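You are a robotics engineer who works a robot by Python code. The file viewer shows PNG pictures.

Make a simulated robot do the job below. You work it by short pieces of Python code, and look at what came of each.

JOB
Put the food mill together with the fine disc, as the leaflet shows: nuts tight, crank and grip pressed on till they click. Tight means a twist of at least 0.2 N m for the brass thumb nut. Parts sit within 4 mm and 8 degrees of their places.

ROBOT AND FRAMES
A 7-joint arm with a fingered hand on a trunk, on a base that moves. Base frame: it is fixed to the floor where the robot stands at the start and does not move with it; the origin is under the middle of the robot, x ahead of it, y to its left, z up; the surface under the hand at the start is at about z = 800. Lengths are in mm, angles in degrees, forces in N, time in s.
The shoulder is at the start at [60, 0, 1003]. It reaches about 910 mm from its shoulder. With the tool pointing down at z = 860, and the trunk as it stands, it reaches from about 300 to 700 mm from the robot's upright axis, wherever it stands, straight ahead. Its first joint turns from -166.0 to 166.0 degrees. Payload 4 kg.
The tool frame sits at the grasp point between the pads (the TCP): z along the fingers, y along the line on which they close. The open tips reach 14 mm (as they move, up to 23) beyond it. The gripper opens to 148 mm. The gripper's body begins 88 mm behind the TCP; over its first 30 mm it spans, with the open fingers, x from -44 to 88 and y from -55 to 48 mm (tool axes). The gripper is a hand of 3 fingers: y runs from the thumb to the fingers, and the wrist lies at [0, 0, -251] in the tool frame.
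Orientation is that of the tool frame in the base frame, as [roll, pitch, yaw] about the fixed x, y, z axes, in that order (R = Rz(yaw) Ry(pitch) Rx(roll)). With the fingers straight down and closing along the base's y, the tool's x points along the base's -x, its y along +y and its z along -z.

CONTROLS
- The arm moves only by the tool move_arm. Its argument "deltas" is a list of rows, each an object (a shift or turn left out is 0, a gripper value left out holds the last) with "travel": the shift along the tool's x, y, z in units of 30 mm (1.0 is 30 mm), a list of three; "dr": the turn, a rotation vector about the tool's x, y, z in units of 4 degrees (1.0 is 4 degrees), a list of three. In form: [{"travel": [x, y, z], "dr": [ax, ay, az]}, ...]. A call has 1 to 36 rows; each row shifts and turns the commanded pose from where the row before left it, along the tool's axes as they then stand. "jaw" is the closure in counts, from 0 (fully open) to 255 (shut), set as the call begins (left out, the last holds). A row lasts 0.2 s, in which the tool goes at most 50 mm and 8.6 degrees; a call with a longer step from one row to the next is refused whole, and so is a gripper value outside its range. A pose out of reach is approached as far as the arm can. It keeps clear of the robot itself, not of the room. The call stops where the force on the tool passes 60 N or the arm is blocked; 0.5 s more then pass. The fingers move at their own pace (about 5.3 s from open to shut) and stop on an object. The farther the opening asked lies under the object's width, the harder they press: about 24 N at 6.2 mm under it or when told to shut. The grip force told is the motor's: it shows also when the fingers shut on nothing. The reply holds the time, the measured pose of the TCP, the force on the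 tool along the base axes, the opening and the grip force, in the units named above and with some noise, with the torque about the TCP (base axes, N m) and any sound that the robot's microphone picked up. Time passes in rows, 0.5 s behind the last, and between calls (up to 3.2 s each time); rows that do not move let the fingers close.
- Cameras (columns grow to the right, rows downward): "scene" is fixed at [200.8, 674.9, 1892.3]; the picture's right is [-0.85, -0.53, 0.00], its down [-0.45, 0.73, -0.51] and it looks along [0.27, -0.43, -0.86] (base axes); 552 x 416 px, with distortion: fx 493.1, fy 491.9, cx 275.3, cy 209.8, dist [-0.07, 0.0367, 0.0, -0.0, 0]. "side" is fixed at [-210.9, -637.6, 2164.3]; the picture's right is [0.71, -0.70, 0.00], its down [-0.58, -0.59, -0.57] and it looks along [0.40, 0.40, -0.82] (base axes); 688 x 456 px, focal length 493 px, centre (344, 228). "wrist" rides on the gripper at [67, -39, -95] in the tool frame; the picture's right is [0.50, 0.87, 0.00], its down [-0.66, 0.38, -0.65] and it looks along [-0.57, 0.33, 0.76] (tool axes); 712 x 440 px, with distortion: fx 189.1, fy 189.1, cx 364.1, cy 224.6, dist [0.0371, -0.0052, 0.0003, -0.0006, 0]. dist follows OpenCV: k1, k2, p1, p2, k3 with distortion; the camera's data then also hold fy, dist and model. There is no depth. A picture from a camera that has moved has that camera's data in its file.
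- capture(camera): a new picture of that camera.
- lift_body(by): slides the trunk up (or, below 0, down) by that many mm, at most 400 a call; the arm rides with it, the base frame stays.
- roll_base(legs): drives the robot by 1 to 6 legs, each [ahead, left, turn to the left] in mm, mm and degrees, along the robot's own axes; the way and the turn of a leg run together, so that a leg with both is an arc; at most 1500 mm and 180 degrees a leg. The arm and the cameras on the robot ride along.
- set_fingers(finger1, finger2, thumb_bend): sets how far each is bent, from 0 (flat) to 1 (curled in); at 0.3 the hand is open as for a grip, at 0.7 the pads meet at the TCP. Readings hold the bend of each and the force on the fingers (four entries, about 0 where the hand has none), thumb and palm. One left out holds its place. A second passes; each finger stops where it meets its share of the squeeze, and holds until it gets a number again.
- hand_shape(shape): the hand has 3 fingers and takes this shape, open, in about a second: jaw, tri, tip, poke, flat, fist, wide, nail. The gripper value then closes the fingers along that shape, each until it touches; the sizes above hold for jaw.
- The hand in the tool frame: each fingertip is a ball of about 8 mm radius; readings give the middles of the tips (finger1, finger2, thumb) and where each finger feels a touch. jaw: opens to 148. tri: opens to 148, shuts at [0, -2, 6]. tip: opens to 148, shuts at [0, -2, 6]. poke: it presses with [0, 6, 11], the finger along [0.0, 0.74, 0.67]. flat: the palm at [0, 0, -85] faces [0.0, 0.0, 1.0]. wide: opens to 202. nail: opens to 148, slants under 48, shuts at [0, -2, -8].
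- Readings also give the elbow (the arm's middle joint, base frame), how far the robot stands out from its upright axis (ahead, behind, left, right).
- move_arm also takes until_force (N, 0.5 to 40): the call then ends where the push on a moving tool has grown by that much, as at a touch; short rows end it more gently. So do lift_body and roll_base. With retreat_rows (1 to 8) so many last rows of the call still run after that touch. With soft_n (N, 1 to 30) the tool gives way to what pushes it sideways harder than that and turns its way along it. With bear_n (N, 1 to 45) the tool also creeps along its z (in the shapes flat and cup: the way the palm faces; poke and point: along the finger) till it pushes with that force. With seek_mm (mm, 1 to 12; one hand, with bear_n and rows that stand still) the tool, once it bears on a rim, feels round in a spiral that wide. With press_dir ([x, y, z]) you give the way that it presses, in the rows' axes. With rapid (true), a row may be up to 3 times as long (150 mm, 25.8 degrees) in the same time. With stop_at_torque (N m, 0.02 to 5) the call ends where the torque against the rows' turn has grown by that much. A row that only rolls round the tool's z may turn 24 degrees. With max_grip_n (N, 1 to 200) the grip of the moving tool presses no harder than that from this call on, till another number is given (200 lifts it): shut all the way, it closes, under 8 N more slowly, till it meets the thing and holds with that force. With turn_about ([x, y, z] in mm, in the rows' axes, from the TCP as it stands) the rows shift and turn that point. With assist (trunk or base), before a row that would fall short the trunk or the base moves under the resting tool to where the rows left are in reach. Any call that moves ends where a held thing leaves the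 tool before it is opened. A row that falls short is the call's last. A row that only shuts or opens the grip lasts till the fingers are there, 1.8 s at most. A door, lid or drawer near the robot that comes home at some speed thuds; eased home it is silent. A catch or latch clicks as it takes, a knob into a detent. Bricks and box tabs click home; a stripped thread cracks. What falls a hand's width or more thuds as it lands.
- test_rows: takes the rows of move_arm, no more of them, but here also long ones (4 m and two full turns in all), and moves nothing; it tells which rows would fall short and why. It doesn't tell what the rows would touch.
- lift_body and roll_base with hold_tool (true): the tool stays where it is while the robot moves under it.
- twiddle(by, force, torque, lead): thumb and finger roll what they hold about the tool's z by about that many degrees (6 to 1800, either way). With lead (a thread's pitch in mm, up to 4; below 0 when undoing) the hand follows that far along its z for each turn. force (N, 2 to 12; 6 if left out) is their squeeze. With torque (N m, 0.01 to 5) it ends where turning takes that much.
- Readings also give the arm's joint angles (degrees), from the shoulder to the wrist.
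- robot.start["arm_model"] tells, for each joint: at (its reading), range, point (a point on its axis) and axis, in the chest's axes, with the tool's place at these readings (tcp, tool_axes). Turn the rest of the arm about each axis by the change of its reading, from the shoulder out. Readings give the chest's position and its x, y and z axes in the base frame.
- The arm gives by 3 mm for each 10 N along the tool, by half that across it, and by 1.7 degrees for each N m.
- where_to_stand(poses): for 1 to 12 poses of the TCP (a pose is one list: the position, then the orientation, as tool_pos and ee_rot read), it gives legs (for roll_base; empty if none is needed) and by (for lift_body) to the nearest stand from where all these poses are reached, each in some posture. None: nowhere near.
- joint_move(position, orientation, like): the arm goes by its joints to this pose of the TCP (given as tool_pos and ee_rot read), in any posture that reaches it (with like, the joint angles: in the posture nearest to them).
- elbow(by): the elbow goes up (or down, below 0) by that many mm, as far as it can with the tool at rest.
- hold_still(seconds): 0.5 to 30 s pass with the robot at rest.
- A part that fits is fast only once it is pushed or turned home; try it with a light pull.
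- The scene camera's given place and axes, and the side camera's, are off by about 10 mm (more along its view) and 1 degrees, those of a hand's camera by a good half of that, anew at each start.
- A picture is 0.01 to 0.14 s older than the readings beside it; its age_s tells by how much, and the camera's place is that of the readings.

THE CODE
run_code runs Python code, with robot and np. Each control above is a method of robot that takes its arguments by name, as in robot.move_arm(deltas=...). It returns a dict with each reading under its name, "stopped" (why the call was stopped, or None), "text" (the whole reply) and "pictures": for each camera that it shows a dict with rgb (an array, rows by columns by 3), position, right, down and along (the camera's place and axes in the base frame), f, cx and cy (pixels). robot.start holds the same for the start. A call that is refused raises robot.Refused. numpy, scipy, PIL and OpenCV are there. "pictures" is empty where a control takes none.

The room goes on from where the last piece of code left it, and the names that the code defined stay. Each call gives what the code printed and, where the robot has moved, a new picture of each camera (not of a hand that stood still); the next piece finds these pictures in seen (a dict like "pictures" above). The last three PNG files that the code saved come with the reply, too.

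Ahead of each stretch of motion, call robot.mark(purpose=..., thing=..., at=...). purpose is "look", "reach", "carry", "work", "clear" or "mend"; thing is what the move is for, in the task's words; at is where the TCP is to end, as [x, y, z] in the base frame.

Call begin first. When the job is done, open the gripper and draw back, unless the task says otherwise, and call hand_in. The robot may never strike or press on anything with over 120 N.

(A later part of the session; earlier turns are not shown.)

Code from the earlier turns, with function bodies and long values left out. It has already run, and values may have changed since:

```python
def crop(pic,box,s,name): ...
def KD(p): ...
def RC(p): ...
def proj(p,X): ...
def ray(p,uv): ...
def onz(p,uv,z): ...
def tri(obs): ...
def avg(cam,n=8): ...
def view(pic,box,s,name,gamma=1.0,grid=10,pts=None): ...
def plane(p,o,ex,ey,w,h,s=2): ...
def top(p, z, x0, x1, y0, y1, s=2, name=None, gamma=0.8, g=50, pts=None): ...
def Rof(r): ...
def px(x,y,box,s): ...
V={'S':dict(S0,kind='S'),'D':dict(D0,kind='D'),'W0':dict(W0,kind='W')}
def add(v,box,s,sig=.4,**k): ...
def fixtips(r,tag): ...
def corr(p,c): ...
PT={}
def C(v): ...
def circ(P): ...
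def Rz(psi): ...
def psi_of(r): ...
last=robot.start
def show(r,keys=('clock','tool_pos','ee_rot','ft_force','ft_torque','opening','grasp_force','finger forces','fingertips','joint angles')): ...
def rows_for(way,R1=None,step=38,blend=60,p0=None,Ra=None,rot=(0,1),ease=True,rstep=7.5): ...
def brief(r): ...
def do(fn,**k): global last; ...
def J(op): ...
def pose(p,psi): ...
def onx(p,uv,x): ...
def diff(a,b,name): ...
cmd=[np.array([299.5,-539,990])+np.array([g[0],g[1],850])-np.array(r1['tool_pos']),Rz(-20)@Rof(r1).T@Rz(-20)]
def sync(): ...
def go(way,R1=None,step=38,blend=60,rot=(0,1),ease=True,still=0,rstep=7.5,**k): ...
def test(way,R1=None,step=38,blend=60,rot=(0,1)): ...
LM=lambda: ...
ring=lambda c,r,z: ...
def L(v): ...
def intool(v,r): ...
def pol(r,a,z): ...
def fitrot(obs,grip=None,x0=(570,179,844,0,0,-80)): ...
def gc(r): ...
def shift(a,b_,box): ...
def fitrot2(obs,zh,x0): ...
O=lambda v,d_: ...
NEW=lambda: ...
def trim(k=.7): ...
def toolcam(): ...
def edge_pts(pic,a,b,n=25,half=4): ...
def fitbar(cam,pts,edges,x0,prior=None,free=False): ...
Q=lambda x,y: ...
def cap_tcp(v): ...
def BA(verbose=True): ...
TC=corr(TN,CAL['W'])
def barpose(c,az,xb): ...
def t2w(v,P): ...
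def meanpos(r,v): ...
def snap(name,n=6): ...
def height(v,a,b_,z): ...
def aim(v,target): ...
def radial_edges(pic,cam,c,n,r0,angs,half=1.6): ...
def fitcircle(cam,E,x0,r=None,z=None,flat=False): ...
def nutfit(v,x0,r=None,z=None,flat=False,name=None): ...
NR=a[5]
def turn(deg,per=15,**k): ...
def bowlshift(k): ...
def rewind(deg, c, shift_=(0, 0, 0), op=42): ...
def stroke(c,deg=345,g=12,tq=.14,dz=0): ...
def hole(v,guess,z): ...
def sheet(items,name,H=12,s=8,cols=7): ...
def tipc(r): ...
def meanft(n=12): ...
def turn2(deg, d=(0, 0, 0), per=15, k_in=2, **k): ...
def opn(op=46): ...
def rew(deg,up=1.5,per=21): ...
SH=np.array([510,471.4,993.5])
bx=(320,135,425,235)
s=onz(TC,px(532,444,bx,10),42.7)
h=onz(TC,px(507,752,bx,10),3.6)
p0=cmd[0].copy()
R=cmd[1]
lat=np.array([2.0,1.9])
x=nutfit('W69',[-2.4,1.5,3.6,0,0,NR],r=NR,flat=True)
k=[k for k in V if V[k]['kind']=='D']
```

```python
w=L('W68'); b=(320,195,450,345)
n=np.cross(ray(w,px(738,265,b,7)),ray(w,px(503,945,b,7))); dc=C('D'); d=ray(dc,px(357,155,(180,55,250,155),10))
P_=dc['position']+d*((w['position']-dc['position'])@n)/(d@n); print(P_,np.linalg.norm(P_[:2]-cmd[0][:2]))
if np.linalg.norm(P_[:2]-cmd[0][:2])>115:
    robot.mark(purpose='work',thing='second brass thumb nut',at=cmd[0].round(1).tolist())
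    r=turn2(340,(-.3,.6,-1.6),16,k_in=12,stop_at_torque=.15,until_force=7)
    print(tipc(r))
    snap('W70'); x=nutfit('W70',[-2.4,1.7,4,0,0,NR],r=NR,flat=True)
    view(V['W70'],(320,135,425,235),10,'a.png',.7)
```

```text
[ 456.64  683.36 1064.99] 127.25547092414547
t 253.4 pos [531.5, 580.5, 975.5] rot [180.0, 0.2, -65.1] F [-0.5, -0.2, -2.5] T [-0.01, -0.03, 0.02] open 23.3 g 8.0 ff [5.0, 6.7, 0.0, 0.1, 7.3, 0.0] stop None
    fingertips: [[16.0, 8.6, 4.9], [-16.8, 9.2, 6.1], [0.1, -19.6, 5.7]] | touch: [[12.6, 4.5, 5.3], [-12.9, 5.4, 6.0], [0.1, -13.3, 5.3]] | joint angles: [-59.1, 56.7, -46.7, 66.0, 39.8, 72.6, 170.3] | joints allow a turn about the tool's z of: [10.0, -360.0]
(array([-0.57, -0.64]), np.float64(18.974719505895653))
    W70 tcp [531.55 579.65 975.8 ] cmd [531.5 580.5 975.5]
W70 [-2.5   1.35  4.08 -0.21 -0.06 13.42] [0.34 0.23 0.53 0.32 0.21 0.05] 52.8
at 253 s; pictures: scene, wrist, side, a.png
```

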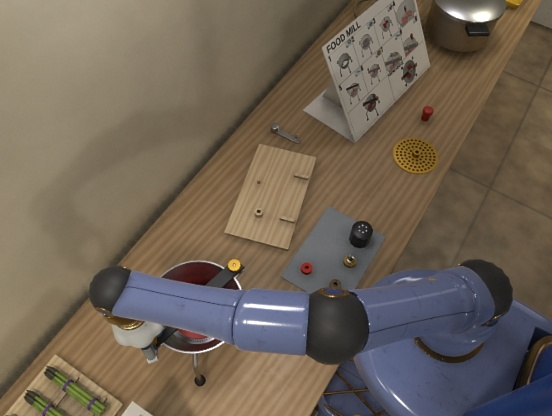

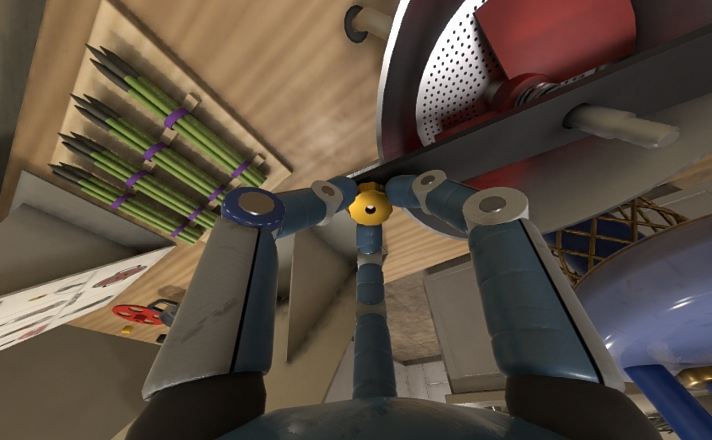

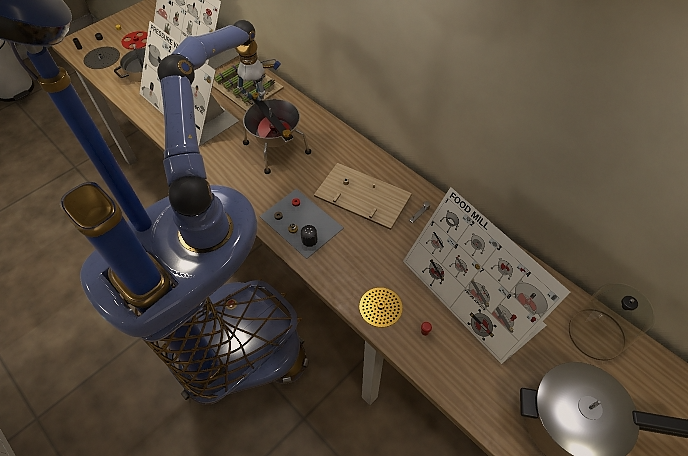

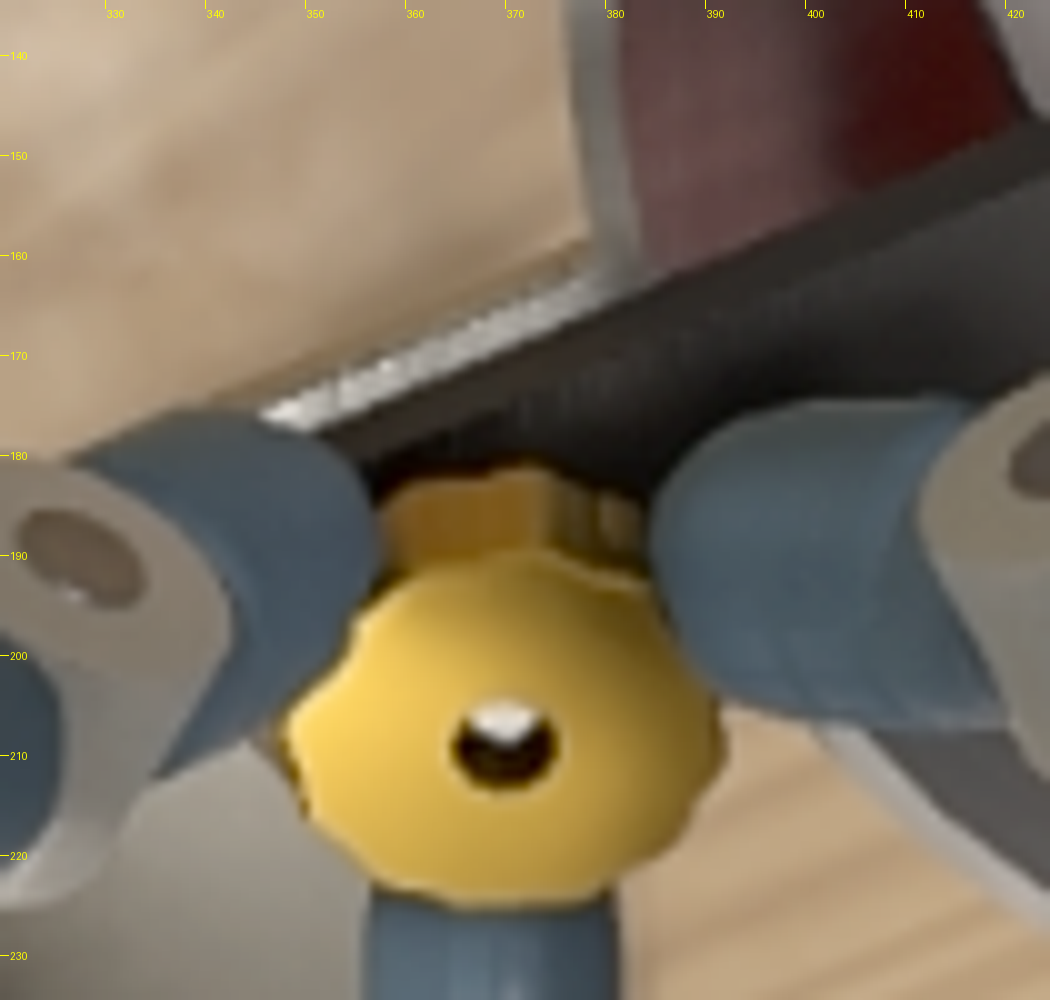

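```python
NW=[70]
def nsnap(z=4):
    NW[0]+=1; v='W%d'%NW[0]; snap(v); x=nutfit(v,[-2.3,2,z,0,0,NR],r=NR,flat=True); x=nutfit(v,x,r=NR,flat=True); return v,x
def cycle(zt,deg=355,up=1.0,g=7):
    opn(46)
    r=rew(deg,up=up,per=22)
    if r['stopped']: return False
    v,x=nsnap(zt+1); view(V[v],(320,135,425,235),10,'a.png',.7,pts=proj(TC,x[:3]))
    d=x[:3]-[-2.3,2.2,zt]; print('shift',d)
    if np.abs(d).max()>3.5: return False
    r=do(robot.move_arm,deltas=[{'travel':(d/30).tolist()}]+[{}]*4,jaw=255,max_grip_n=g)
    if min(np.array(r['finger forces'])[[0,1,4]])<1: return False
    r=turn2(deg,(0,0,-1.2),16,k_in=99,stop_at_torque=.12,until_force=7)
    v,x=nsnap(zt); view(V[v],(320,135,425,235),10,'b.png',.7)
    return not r['stopped']
print(cycle(3.8))
```

```text
t 255.2 pos [531.4, 580.6, 976.2] rot [-180.0, 0.1, -64.9] F [-0.2, -0.1, -0.4] T [0.0, 0.01, 0.01] open 45.2 g 0.1 ff [0.1, 0.0, 0.0, 0.1, 0.0, 0.1] stop None
    mean force: [0.09, -0.03, -0.72] | fingertips: [[27.0, 16.4, 5.6], [-27.3, 16.2, 6.7], [-0.4, -30.9, 5.7]] | joint angles: [-59.1, 56.6, -46.6, 65.9, 39.7, 72.6, 170.1] | joints allow a turn about the tool's z of: [10.0, -360.0]
t 259.1 pos [531.6, 580.4, 976.2] rot [180.0, 0.0, -69.6] F [0.5, -0.1, -0.5] T [0.0, 0.0, 0.03] open 45.0 g 0.1 ff [0.1, 0.0, 0.0, 0.1, 0.0, 0.1] stop None
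    fingertips: [[27.0, 16.4, 5.6], [-27.3, 16.2, 6.7], [-0.4, -30.9, 5.7]] | joint angles: [-22.2, 51.1, 26.2, 65.8, -21.9, 67.7, -152.0] | joints allow a turn about the tool's z of: [360.0, -30.0]
    W71 tcp [531.42 580.37 976.55] cmd [531.6 580.4 976.2]
W71 [-2.21  1.13  4.25 -0.15 -0.24 13.42] [0.32 0.21 0.5  0.26 0.34 0.05] 31.7
W71 [-2.19  1.12  4.22 -0.15 -0.25 13.42] [0.31 0.21 0.5  0.26 0.35 0.05] 31.5
shift [ 0.11 -1.08  0.42]
t 260.6 pos [533.0, 582.4, 975.0] rot [-180.0, 0.0, -69.9] F [-1.2, 1.3, 0.5] T [-0.04, -0.03, 0.01] open 20.4 g 5.1 ff [3.3, 4.9, 0.0, 0.0, 4.0, 0.0] stop None
    mean force: [-0.39, 0.24, 0.4] | fingertips: [[16.2, 10.2, 6.0], [-16.9, 9.2, 5.2], [-0.6, -19.2, 6.4]] | touch: [[11.5, 5.8, 6.2], [-11.7, 6.8, 5.4], [0.6, -11.9, 6.2]] | joint angles: [-22.3, 51.3, 26.1, 65.6, -21.8, 67.7, -151.7] | joints allow a turn about the tool's z of: [360.0, -30.0]
t 265.7 pos [532.4, 581.3, 975.0] rot [-179.7, 0.5, -65.2] F [-2.0, 2.0, 0.8] T [0.02, 0.03, 0.01] open 19.5 g 7.0 ff [5.8, 8.1, 0.1, 0.0, 6.6, 0.1] stop None
    fingertips: [[16.2, 10.2, 6.0], [-17.2, 9.3, 6.9], [-0.6, -19.2, 6.4]] | touch: [[10.9, 6.3, 5.6], [-12.4, 7.4, 6.8], [1.1, -12.2, 5.6]] | joint angles: [-59.1, 56.8, -46.8, 66.1, 40.3, 72.4, 170.0] | joints allow a turn about the tool's z of: [10.0, -360.0]
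    W72 tcp [532.87 580.39 975.3 ] cmd [532.4 581.3 975. ]
W72 [-2.09  2.29  3.93 -0.21 -0.11 13.42] [0.34 0.23 0.54 0.32 0.23 0.05] 54.6
W72 [-2.12  2.31  3.96 -0.23 -0.13 13.42] [0.34 0.23 0.54 0.33 0.25 0.05] 54.8
True
at 266 s; pictures: scene, wrist, side, a.png, b.png
```

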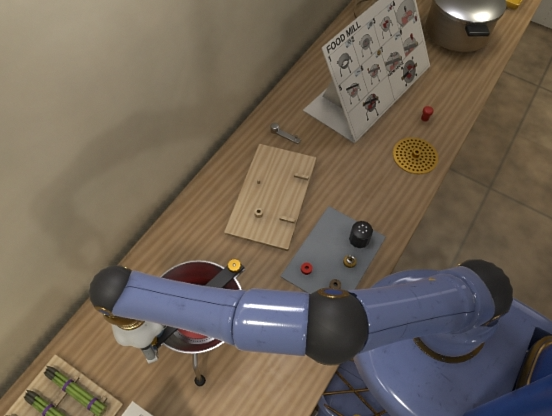

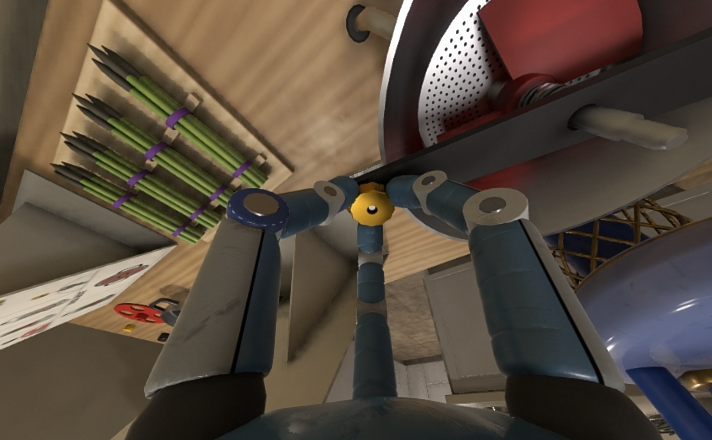

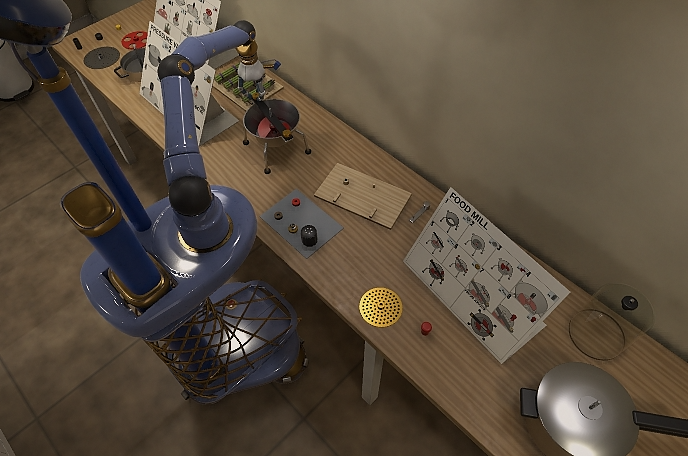

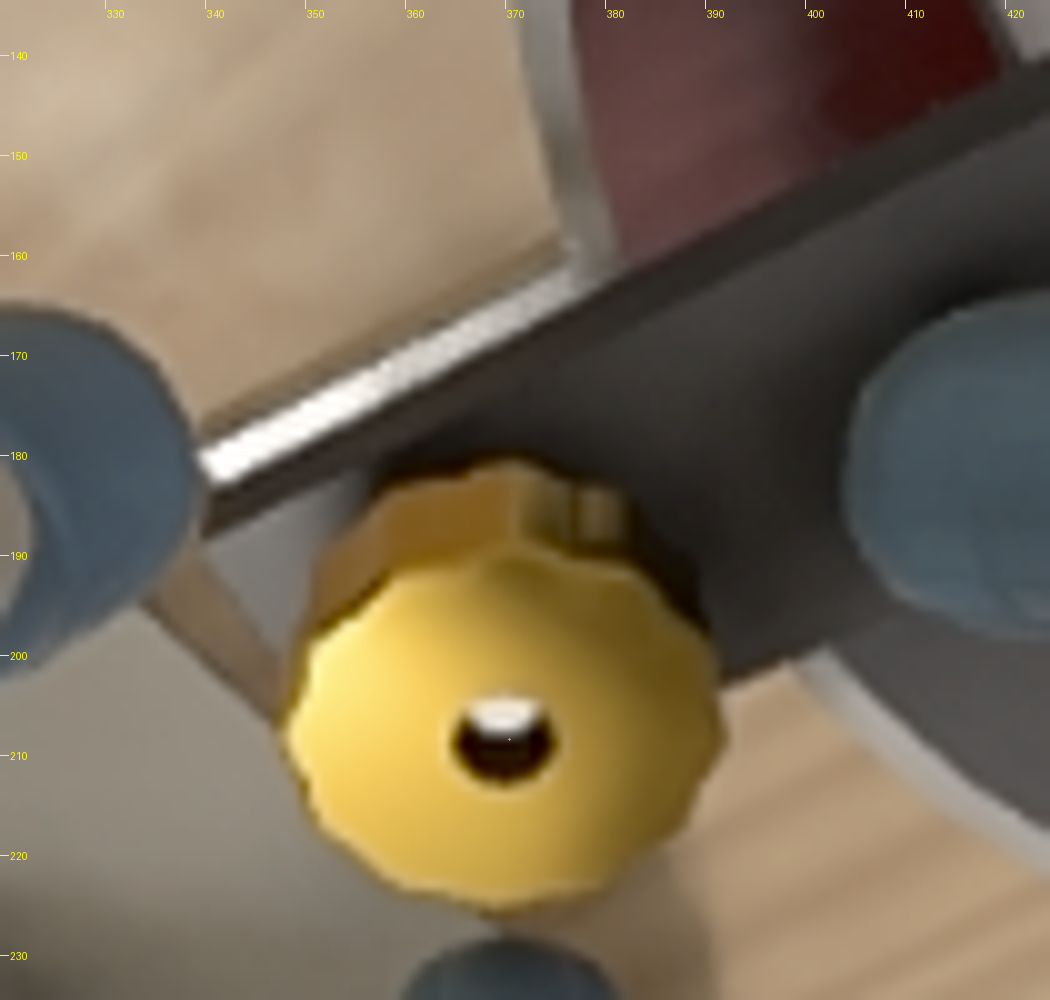

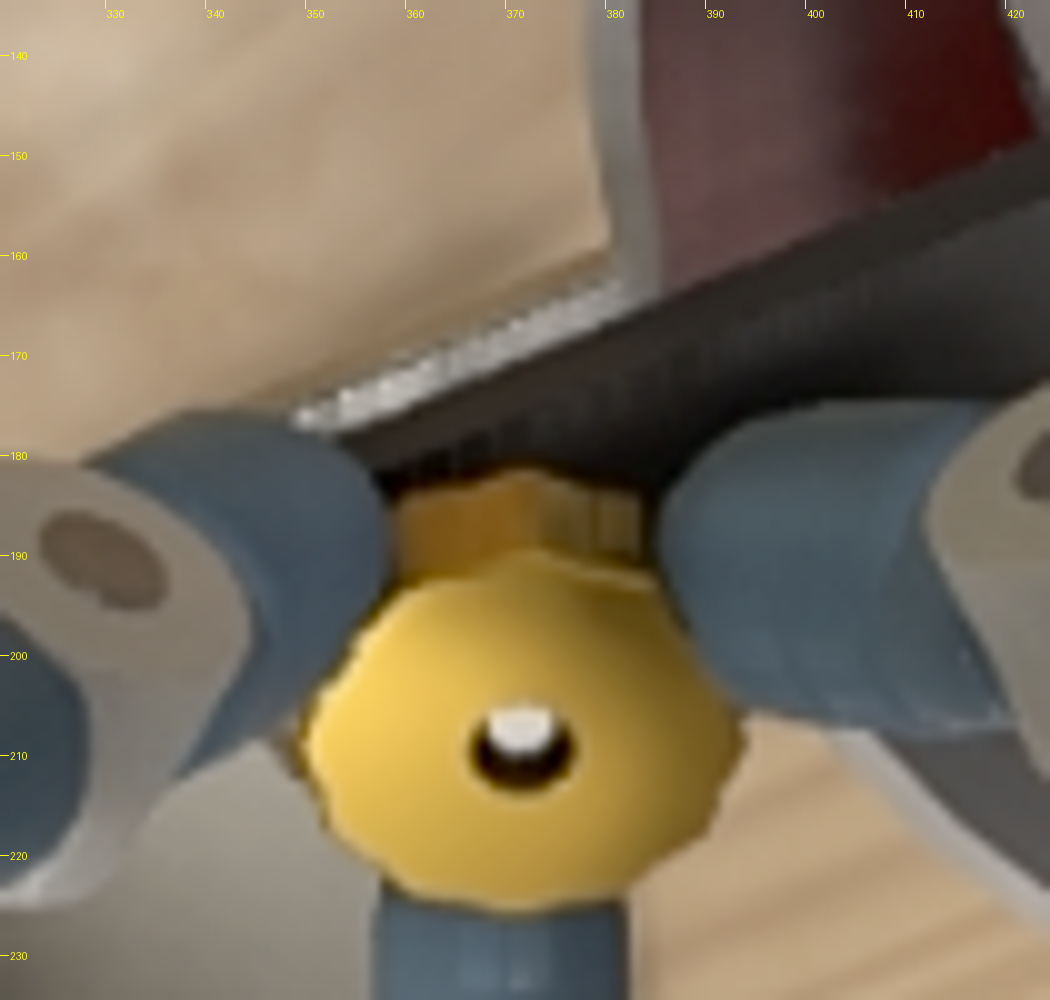

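```python
def cycle(zt,deg=355,up=1.0,g=7):
    opn(46)
    r=rew(deg,up=up,per=22)
    if r['stopped']: return False
    v,x=nsnap(zt+1); view(V[v],(320,135,425,235),10,'a.png',.7,pts=proj(TC,x[:3]))
    d=x[:3]-[-2.3,1.6,zt]; print('shift',d)
    if np.abs(d).max()>3.5: return False
    r=do(robot.move_arm,deltas=[{'travel':(d/30).tolist()}]+[{}]*4,jaw=255,max_grip_n=g)
    if min(np.array(r['finger forces'])[[0,1,4]])<1: return False
    r=turn2(deg,(0,0,-1.1),16,k_in=99,stop_at_torque=.12,until_force=7)
    v,x=nsnap(zt); view(V[v],(320,135,425,235),10,'b.png',.7)
    return not r['stopped']
print(cycle(4.0) and cycle(4.7,up=1.5))
```

```text
t 267.4 pos [533.8, 580.9, 974.8] rot [-179.9, 0.3, -64.8] F [-0.2, -0.2, -0.2] T [0.02, 0.01, 0.02] open 45.4 g 0.0 ff [0.2, 0.0, 0.0, 0.0, 0.0, 0.0] stop None
    mean force: [-0.28, 0.86, 0.14] | fingertips: [[26.7, 15.2, 6.3], [-27.7, 15.7, 6.0], [-0.3, -30.4, 6.0]] | joint angles: [-59.0, 56.8, -46.7, 66.0, 40.1, 72.3, 169.7] | joints allow a turn about the tool's z of: [10.0, -360.0]
t 271.3 pos [534.4, 580.0, 975.2] rot [179.9, 0.0, -69.4] F [-0.8, 0.2, 0.9] T [-0.03, -0.02, -0.02] open 45.2 g 0.0 ff [0.0, 0.0, 0.0, 0.1, 0.1, 0.0] stop None
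    fingertips: [[26.7, 15.2, 6.3], [-27.7, 15.7, 6.0], [-0.3, -30.4, 6.0]] | joint angles: [-22.3, 51.2, 25.9, 65.7, -21.6, 67.6, -152.6] | joints allow a turn about the tool's z of: [360.0, -30.0]
    W73 tcp [533.17 579.4  974.69] cmd [534.4 580.  975.2]
W73 [-2.82  1.85  4.16 -0.13 -0.37 13.42] [0.33 0.21 0.52 0.25 0.47 0.05] 37.6
W73 [-2.77  1.8   4.07 -0.11 -0.51 13.42] [0.33 0.21 0.52 0.23 0.55 0.05] 35.3
shift [-0.47  0.2   0.07]
t 273.7 pos [534.5, 579.6, 974.8] rot [-180.0, 0.0, -69.7] F [1.7, 1.6, -0.1] T [0.02, -0.03, 0.0] open 18.5 g 7.0 ff [5.7, 7.0, 0.0, 0.0, 8.6, 0.0] stop None
    mean force: [1.62, 2.24, 0.29] | fingertips: [[15.8, 8.7, 6.1], [-16.5, 10.3, 6.5], [0.2, -17.3, 6.6]] | touch: [[10.8, 6.1, 5.9], [-11.7, 8.0, 5.4], [0.9, -11.2, 6.6]] | joint angles: [-22.4, 51.3, 25.8, 65.6, -21.5, 67.5, -152.3] | joints allow a turn about the tool's z of: [360.0, -30.0]
t 278.8 pos [535.2, 581.1, 974.5] rot [-180.0, 0.2, -64.9] F [0.8, 1.0, -0.3] T [0.03, -0.03, 0.02] open 18.0 g 6.6 ff [5.9, 5.5, 0.1, 0.0, 8.5, 0.1] stop None
    fingertips: [[15.8, 8.7, 6.1], [-16.8, 8.1, 6.5], [0.2, -17.3, 6.6]] | touch: [[10.6, 5.6, 5.7], [-11.1, 8.5, 5.5], [1.0, -11.2, 6.8]] | joint angles: [-59.0, 56.9, -46.7, 65.8, 40.1, 72.5, 170.0] | joints allow a turn about the tool's z of: [10.0, -360.0]
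    W74 tcp [534.09 581.2  974.03] cmd [535.2 581.1 974.5]
W74 [-3.14  3.28  5.48  0.01  0.02 13.42] [0.36 0.23 0.54 0.19 0.2  0.05] 58.9
W74 [-3.1   3.22  5.41  0.02  0.02 13.42] [0.36 0.23 0.54 0.2  0.19 0.05] 59.4
t 280.6 pos [533.3, 581.1, 974.4] rot [-180.0, 0.4, -64.5] F [-0.5, 0.5, 0.0] T [0.02, 0.01, 0.04] open 45.4 g 0.0 ff [0.1, 0.1, 0.0, 0.0, 0.1, 0.0] stop None
    mean force: [0.55, 0.34, -0.39] | fingertips: [[26.8, 16.2, 5.5], [-27.3, 15.2, 5.7], [-0.1, -30.9, 5.5]] | joint angles: [-59.0, 56.9, -46.6, 65.7, 40.0, 72.7, 169.7] | joints allow a turn about the tool's z of: [10.0, -360.0]
t 284.5 pos [534.4, 580.9, 976.2] rot [180.0, -0.1, -69.6] F [-0.4, -0.2, 0.5] T [0.02, 0.02, 0.0] open 45.6 g 0.1 ff [0.0, 0.0, 0.1, 0.0, 0.0, 0.0] stop None
    fingertips: [[26.8, 16.2, 5.5], [-27.3, 15.2, 5.7], [-0.1, -30.9, 5.5]] | joint angles: [-23.3, 51.2, 24.2, 65.0, -20.3, 67.8, -153.1] | joints allow a turn about the tool's z of: [360.0, -30.0]
    W75 tcp [534.04 580.77 975.8 ] cmd [534.4 580.9 976.2]
W75 [-2.36  3.62  5.52 -0.11 -0.16 13.42] [0.33 0.22 0.52 0.23 0.27 0.05] 45.8
W75 [-2.29  3.58  5.42 -0.1  -0.17 13.42] [0.32 0.22 0.52 0.22 0.28 0.05] 44.2
shift [0.01 1.98 0.72]
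t 285.9 pos [533.3, 580.5, 975.4] rot [180.0, -0.1, -69.6] F [2.2, 0.9, 0.9] T [0.01, 0.0, -0.02] open 20.5 g 5.0 ff [4.1, 3.6, 0.0, 0.0, 6.1, 0.1] stop None
    mean force: [0.47, 0.39, 0.23] | fingertips: [[16.1, 9.5, 5.5], [-16.7, 9.5, 6.4], [-0.2, -18.9, 5.4]] | touch: [[10.4, 6.1, 5.2], [-11.4, 8.2, 5.9], [0.0, -13.2, 6.1]] | joint angles: [-23.3, 50.9, 24.2, 65.6, -20.2, 67.4, -153.0] | joints allow a turn about the tool's z of: [360.0, -30.0]
t 291.1 pos [534.2, 579.6, 974.8] rot [-179.7, 0.2, -65.1] F [3.2, -0.5, -0.7] T [0.03, -0.03, -0.01] open 20.1 g 7.0 ff [6.2, 6.3, 0.0, 0.0, 6.8, 0.0] stop None
    fingertips: [[15.2, 9.2, 6.3], [-18.2, 9.0, 5.9], [-0.2, -18.9, 5.4]] | touch: [[8.8, 6.9, 6.1], [-12.7, 6.7, 5.2], [-2.4, -13.2, 5.9]] | joint angles: [-59.2, 56.4, -46.5, 66.5, 39.6, 71.9, 170.1] | joints allow a turn about the tool's z of: [10.0, -360.0]
    W76 tcp [532.88 579.2  974.83] cmd [534.2 579.6 974.8]
W76 [-4.76  3.41  7.55  0.05  0.03 13.41] [0.4  0.25 0.61 0.2  0.2  0.06] 91.1
W76 [-4.76  3.4   7.57  0.04  0.03 13.41] [0.4  0.25 0.61 0.2  0.2  0.06] 92.4
True
at 291 s; pictures: scene, wrist, side, a.png, b.png
```

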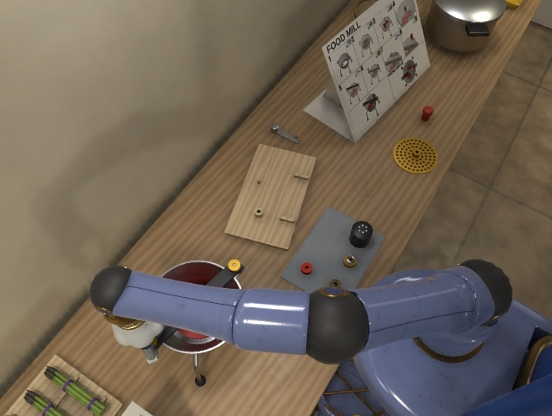

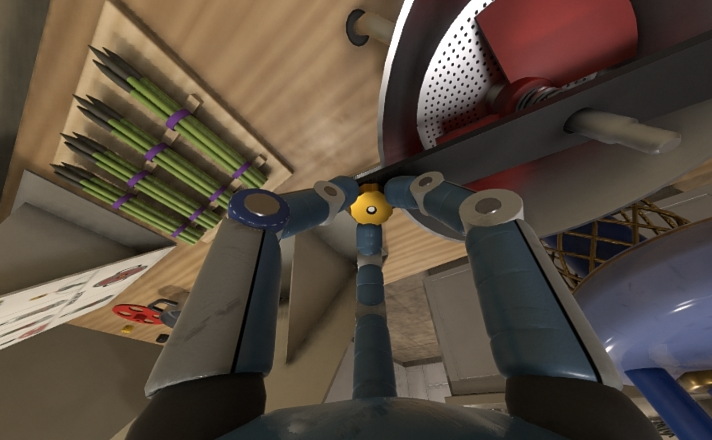

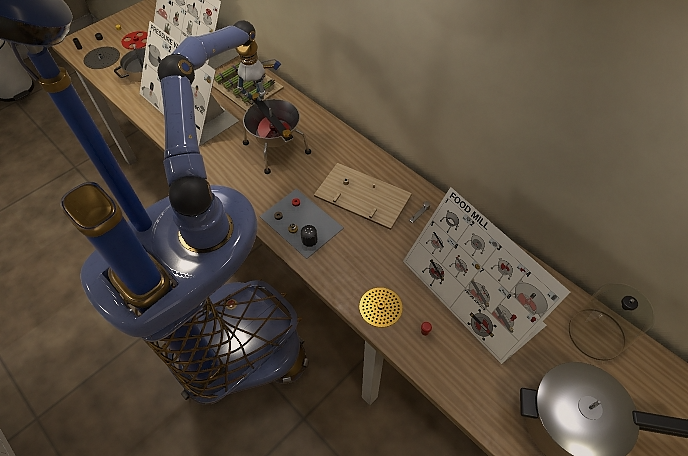

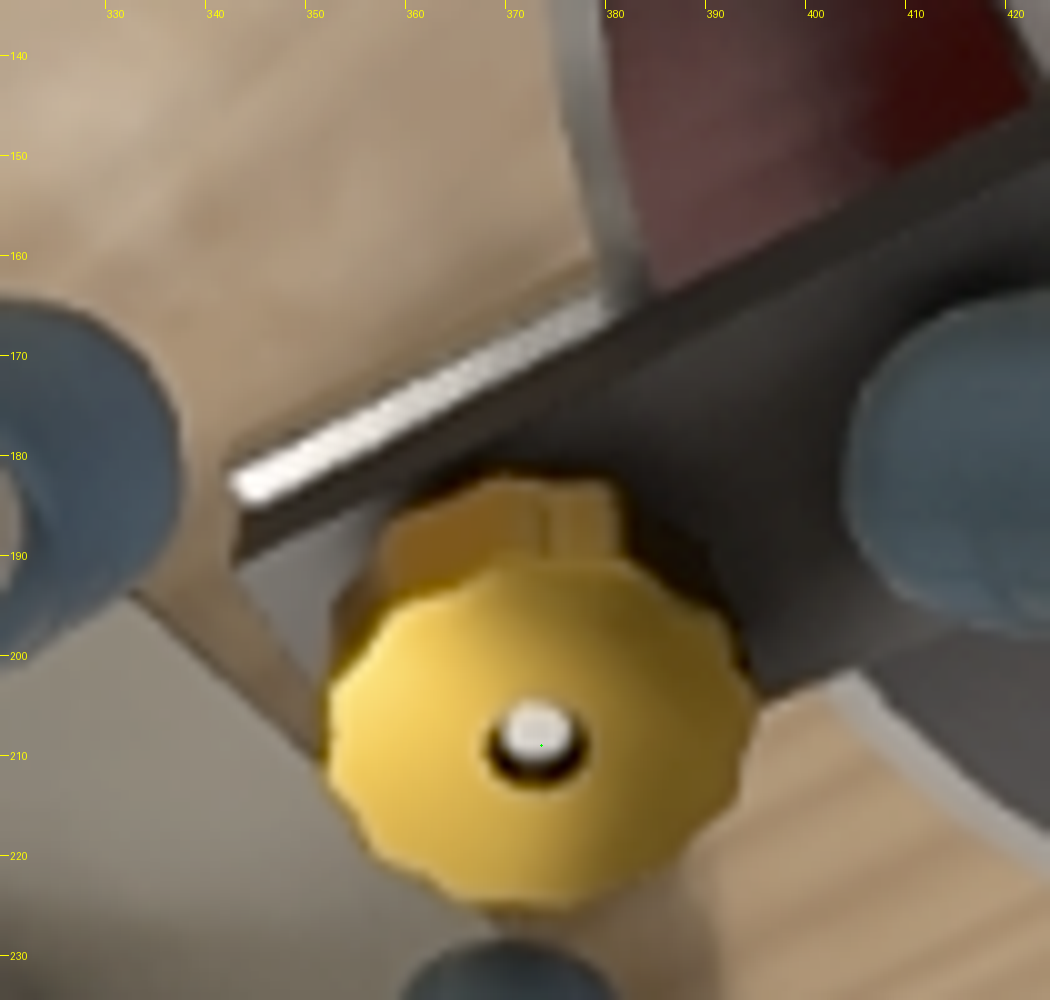

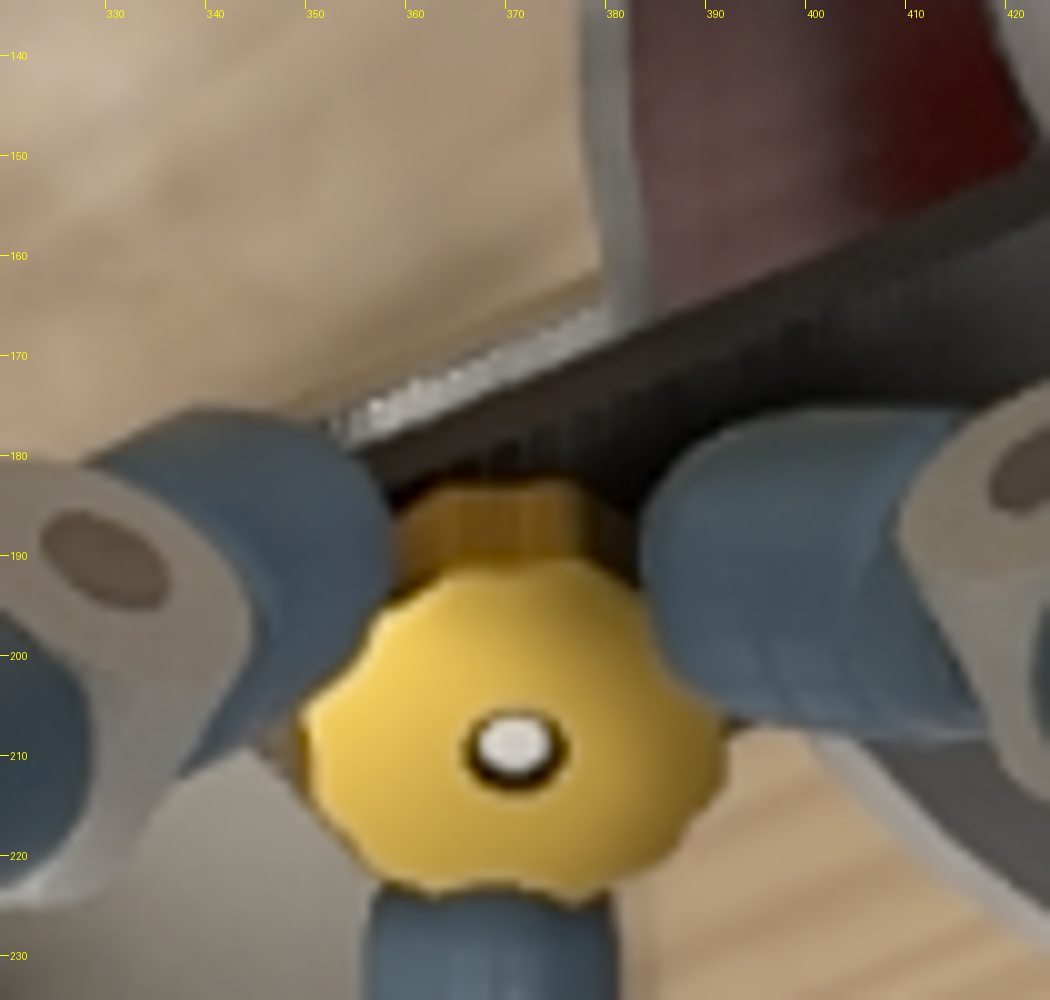

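```python
print(cycle(5.2,deg=330,up=1.5))
```

```text
t 293.2 pos [533.8, 579.4, 975.0] rot [-179.7, 0.2, -65.1] F [-0.5, -0.2, -1.5] T [0.02, 0.0, 0.02] open 45.6 g 0.1 ff [0.1, 0.1, 0.0, 0.0, 0.0, 0.0] stop None
    mean force: [0.61, -0.32, -0.63] | fingertips: [[25.6, 16.1, 5.8], [-26.0, 15.4, 6.6], [0.1, -30.6, 6.0]] | joint angles: [-59.1, 56.4, -46.4, 66.5, 39.6, 71.9, 170.1] | joints allow a turn about the tool's z of: [10.0, -360.0]
t 296.9 pos [530.2, 580.4, 976.1] rot [179.8, 0.1, -94.4] F [0.4, 0.2, 0.3] T [-0.01, 0.02, -0.02] open 45.6 g 0.1 ff [0.0, 0.0, 0.0, 0.0, 0.0, 0.0] stop None
    fingertips: [[25.6, 16.1, 5.8], [-26.0, 15.4, 6.6], [0.1, -30.6, 6.0]] | joint angles: [-24.9, 50.0, 20.9, 66.2, -17.1, 66.9, -129.7] | joints allow a turn about the tool's z of: [340.0, -50.0]
    W77 tcp [530.06 580.44 976.28] cmd [530.2 580.4 976.1]
W77 [-3.29  0.67  7.88 -0.64 -0.07 13.42] [0.36 0.23 0.6  0.66 0.21 0.05] 44.8
W77 [-3.35  0.71  8.02 -0.82 -0.08 13.42] [0.37 0.24 0.62 0.73 0.21 0.05] 46.2
shift [-1.05 -0.89  2.82]
t 298.3 pos [530.5, 582.4, 974.6] rot [179.8, 0.1, -94.5] F [-0.7, 1.3, -0.1] T [0.01, -0.01, 0.04] open 21.8 g 5.8 ff [4.7, 4.1, 0.1, 0.1, 4.3, 0.0] stop None
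    mean force: [-0.2, -0.01, 0.19] | fingertips: [[14.5, 9.3, 6.2], [-16.4, 9.8, 5.8], [0.2, -20.6, 6.0]] | touch: [[11.6, 4.8, 6.0], [-12.3, 5.7, 5.3], [0.8, -13.7, 6.3]] | joint angles: [-25.0, 50.2, 20.8, 66.2, -17.1, 66.7, -129.6] | joints allow a turn about the tool's z of: [340.0, -50.0]
t 301.1 pos [530.5, 582.8, 973.5] rot [179.9, -0.2, 107.4] F [1.3, 4.5, 0.5] T [0.01, 0.01, 0.1] open 22.8 g 7.8 ff [4.8, 8.4, 0.0, 0.0, 6.7, 0.0] stop stopped in row 12: the torque grew by the amount asked; the commanded pose is now the measured one
    fingertips: [[11.9, 10.4, 4.9], [-15.9, 11.0, 6.0], [-0.3, -19.2, 6.0]] | touch: [[7.7, 7.6, 5.0], [-13.1, 6.8, 5.9], [0.9, -14.6, 6.3]] | joint angles: [-42.6, 49.4, -12.1, 65.8, 10.3, 65.7, 13.3] | joints allow a turn about the tool's z of: [180.0, -210.0] | stopped in row 12: the torque grew by the amount asked; the commanded pose is now the measured one
    W78 tcp [530.61 583.19 973.73] cmd [530.5 582.8 973.5]
W78 [-4.37  0.69  5.29 -0.22 -0.04 13.41] [0.44 0.28 0.65 0.33 0.2  0.06] 96.9
W78 [-4.27  0.63  5.16 -0.19 -0.03 13.41] [0.44 0.28 0.65 0.31 0.2  0.06] 97.7
False
at 301 s; pictures: scene, wrist, side, a.png, b.png
```

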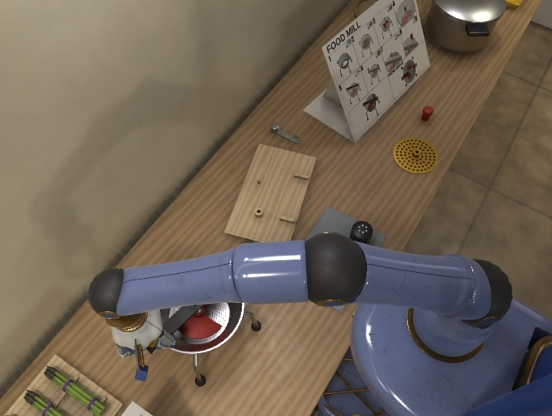

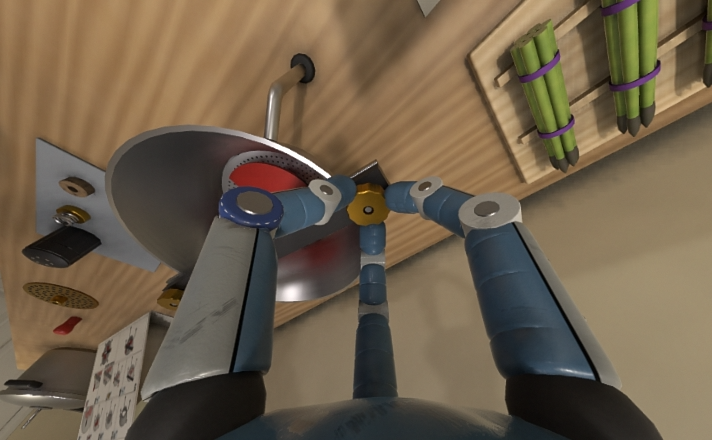

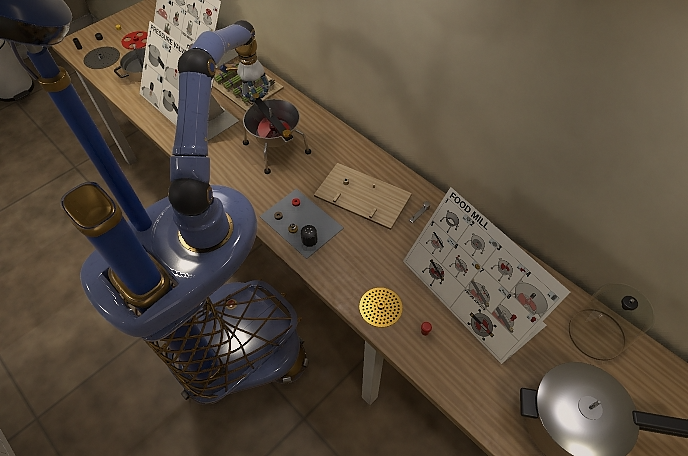

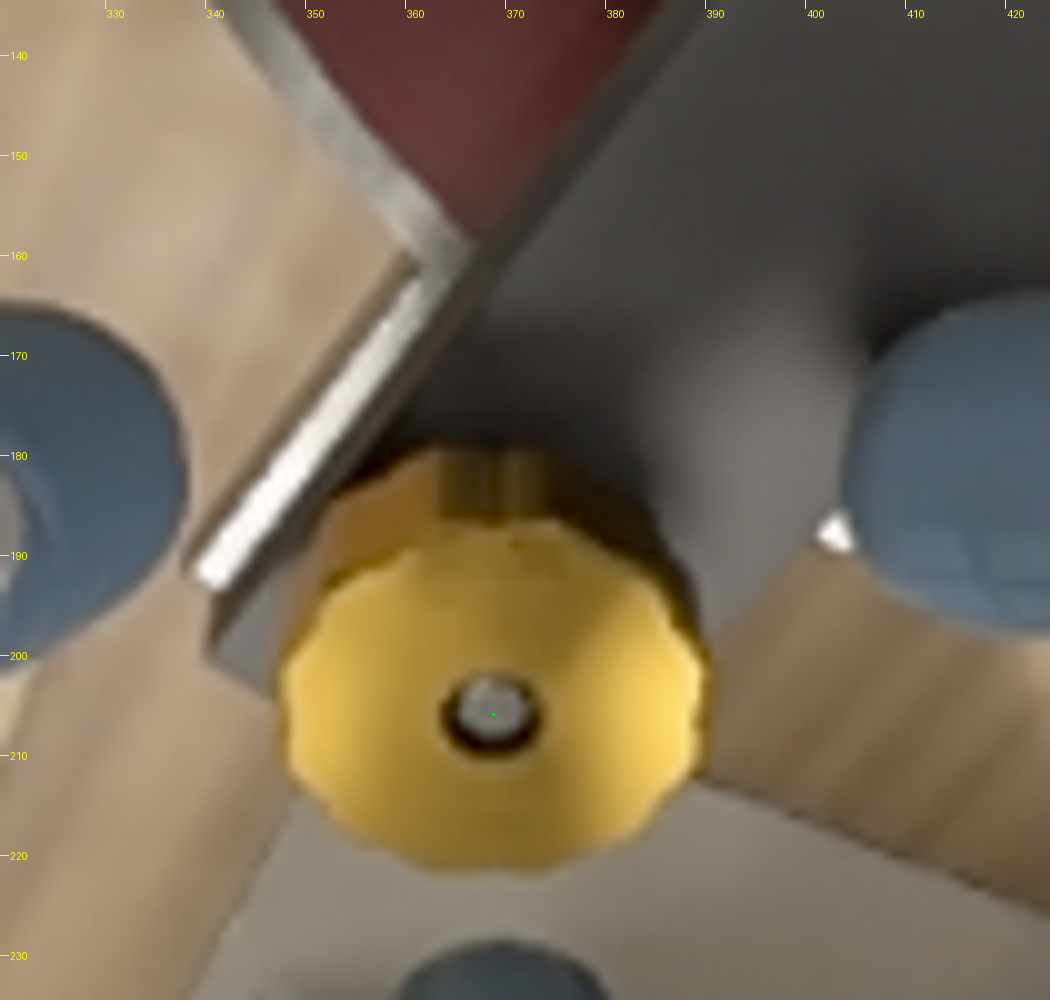

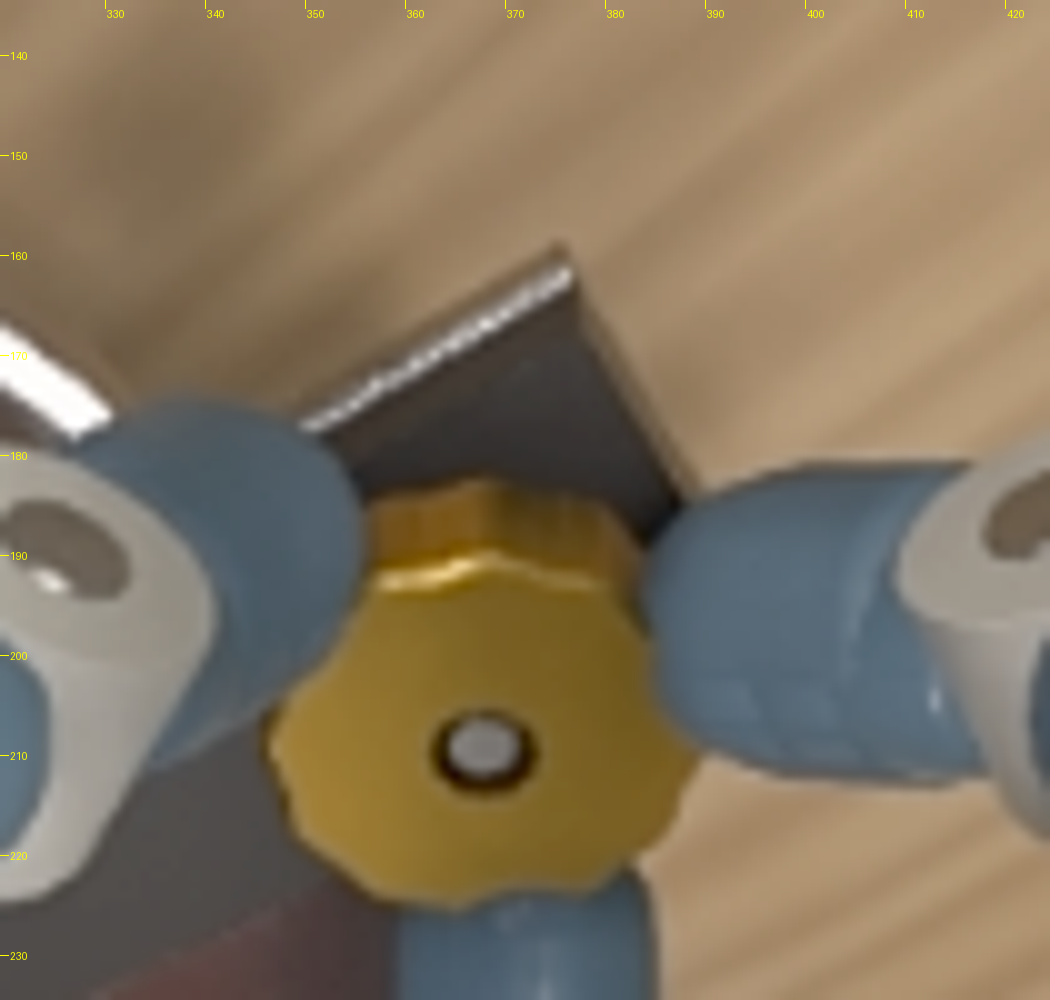

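```python
r=do(robot.move_arm,deltas=[{'travel':[0,0,.4/30]},{}]+[{'dr':[0,0,2.5/4]}]*18,jaw=255,max_grip_n=16,stop_at_torque=.22,turn_about=[-2,-.5,6]); sync()
v,x=nsnap(5); view(V[v],(320,135,425,235),10,'b.png',.7)
```

```text
t 309.1 pos [530.3, 582.8, 973.6] rot [-179.8, -0.3, 68.0] F [-1.2, 1.4, 1.9] T [0.02, -0.04, 0.29] open 21.1 g 16.0 ff [17.1, 18.1, 0.1, 0.1, 11.8, 0.1] stop stopped in row 19: the torque grew by the amount asked; the commanded pose is now the measured one
    fingertips: [[15.6, 6.2, 5.8], [-17.7, 10.3, 6.9], [0.0, -17.2, 5.1]] | touch: [[10.4, 6.2, 5.1], [-13.7, 6.0, 5.4], [-0.2, -11.6, 4.6]] | joint angles: [-46.5, 50.4, -19.5, 65.6, 16.7, 66.5, 49.2] | joints allow a turn about the tool's z of: [140.0, -250.0] | stopped in row 19: the torque grew by the amount asked; the commanded pose is now the measured one
    W79 tcp [530.87 582.8  973.73] cmd [530.3 582.8 973.6]
W79 [-6.23  3.7   7.39  0.02  0.01 13.4 ] [0.42 0.28 0.63 0.2  0.2  0.06] 100.6
W79 [-6.29  3.74  7.52  0.02 -0.   13.4 ] [0.42 0.29 0.64 0.2  0.2  0.06] 99.5
at 309 s; pictures: scene, wrist, side, b.png
```

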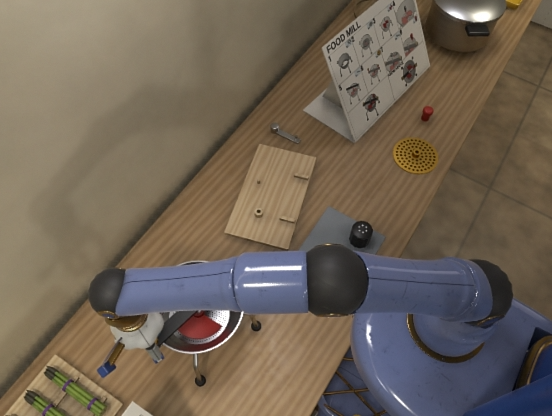

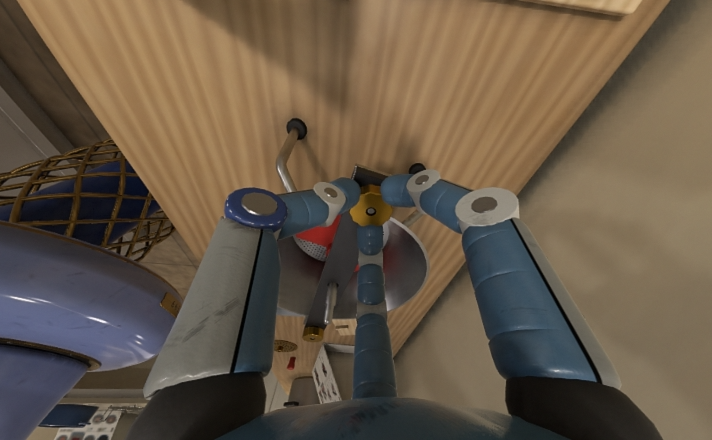

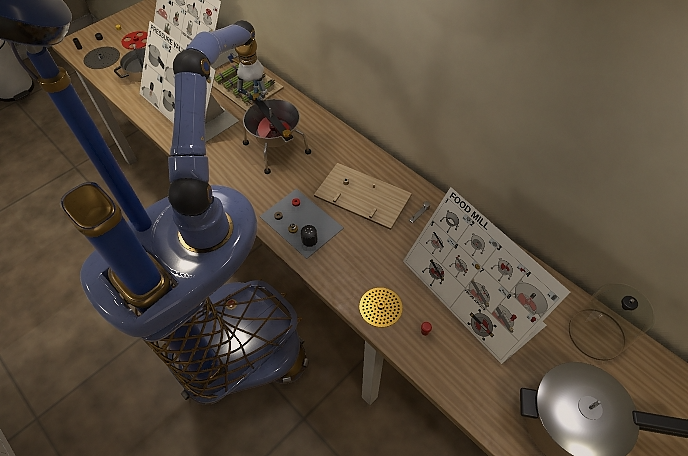

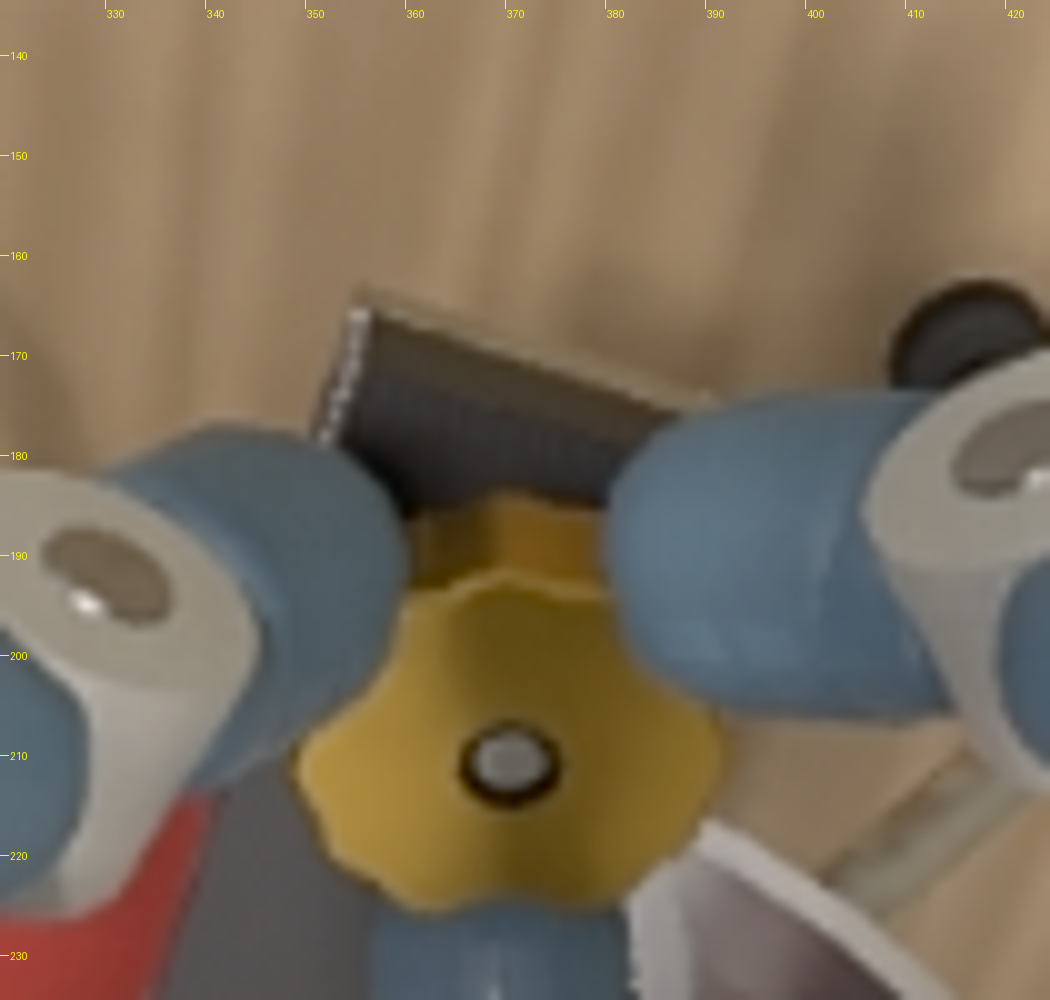

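```python
r=do(robot.move_arm,deltas=[{'dr':[0,0,2/4]}]*3,stop_at_torque=.1,turn_about=[-2,.5,6]); sync()
print(psi_of(last))
view(V['S23'],(262,115,306,150),24,'a.png',.8,pts=proj(C('S'),[PT['cpin'],PT['crk']]))
view(V['D16'],(402,195,440,230),24,'b.png',.8,pts=proj(C('D'),[PT['cpin'],PT['crk']]))
view(V['D16'],(400,180,575,370),6,'c.png',.9,grid=0)
P0=[[687.5,-110.5,819,180,0,32],[510,471,1010,180,0,108],[337,-398,836,180,0,108]]
for ps in ([P0[0]],P0[:2],P0): print(robot.where_to_stand(poses=ps)['text'])
```

```text
t 310.0 pos [530.3, 582.6, 973.6] rot [-179.9, -0.5, 62.4] F [-0.1, 4.4, 0.9] T [0.02, -0.03, 0.4] open 21.1 g 16.1 ff [19.7, 17.9, 0.0, 0.0, 11.9, 0.0] stop None
    fingertips: [[15.6, 6.2, 5.8], [-17.5, 10.6, 5.6], [0.0, -17.2, 5.1]] | touch: [[10.0, 6.0, 6.4], [-13.3, 6.4, 6.4], [0.8, -10.4, 5.3]] | joint angles: [-47.2, 50.2, -20.7, 66.3, 17.6, 66.1, 54.3] | joints allow a turn about the tool's z of: [130.0, -260.0]
-117.6
legs: [[150.0, -150.0, 0.0]]
by: 0.0
legs: [[150.0, -150.0, 0.0]]
by: 0.0
legs: [[150.0, -150.0, 0.0]]
by: 0.0
at 310 s; pictures: scene, wrist, side, a.png, b.png, c.png
```

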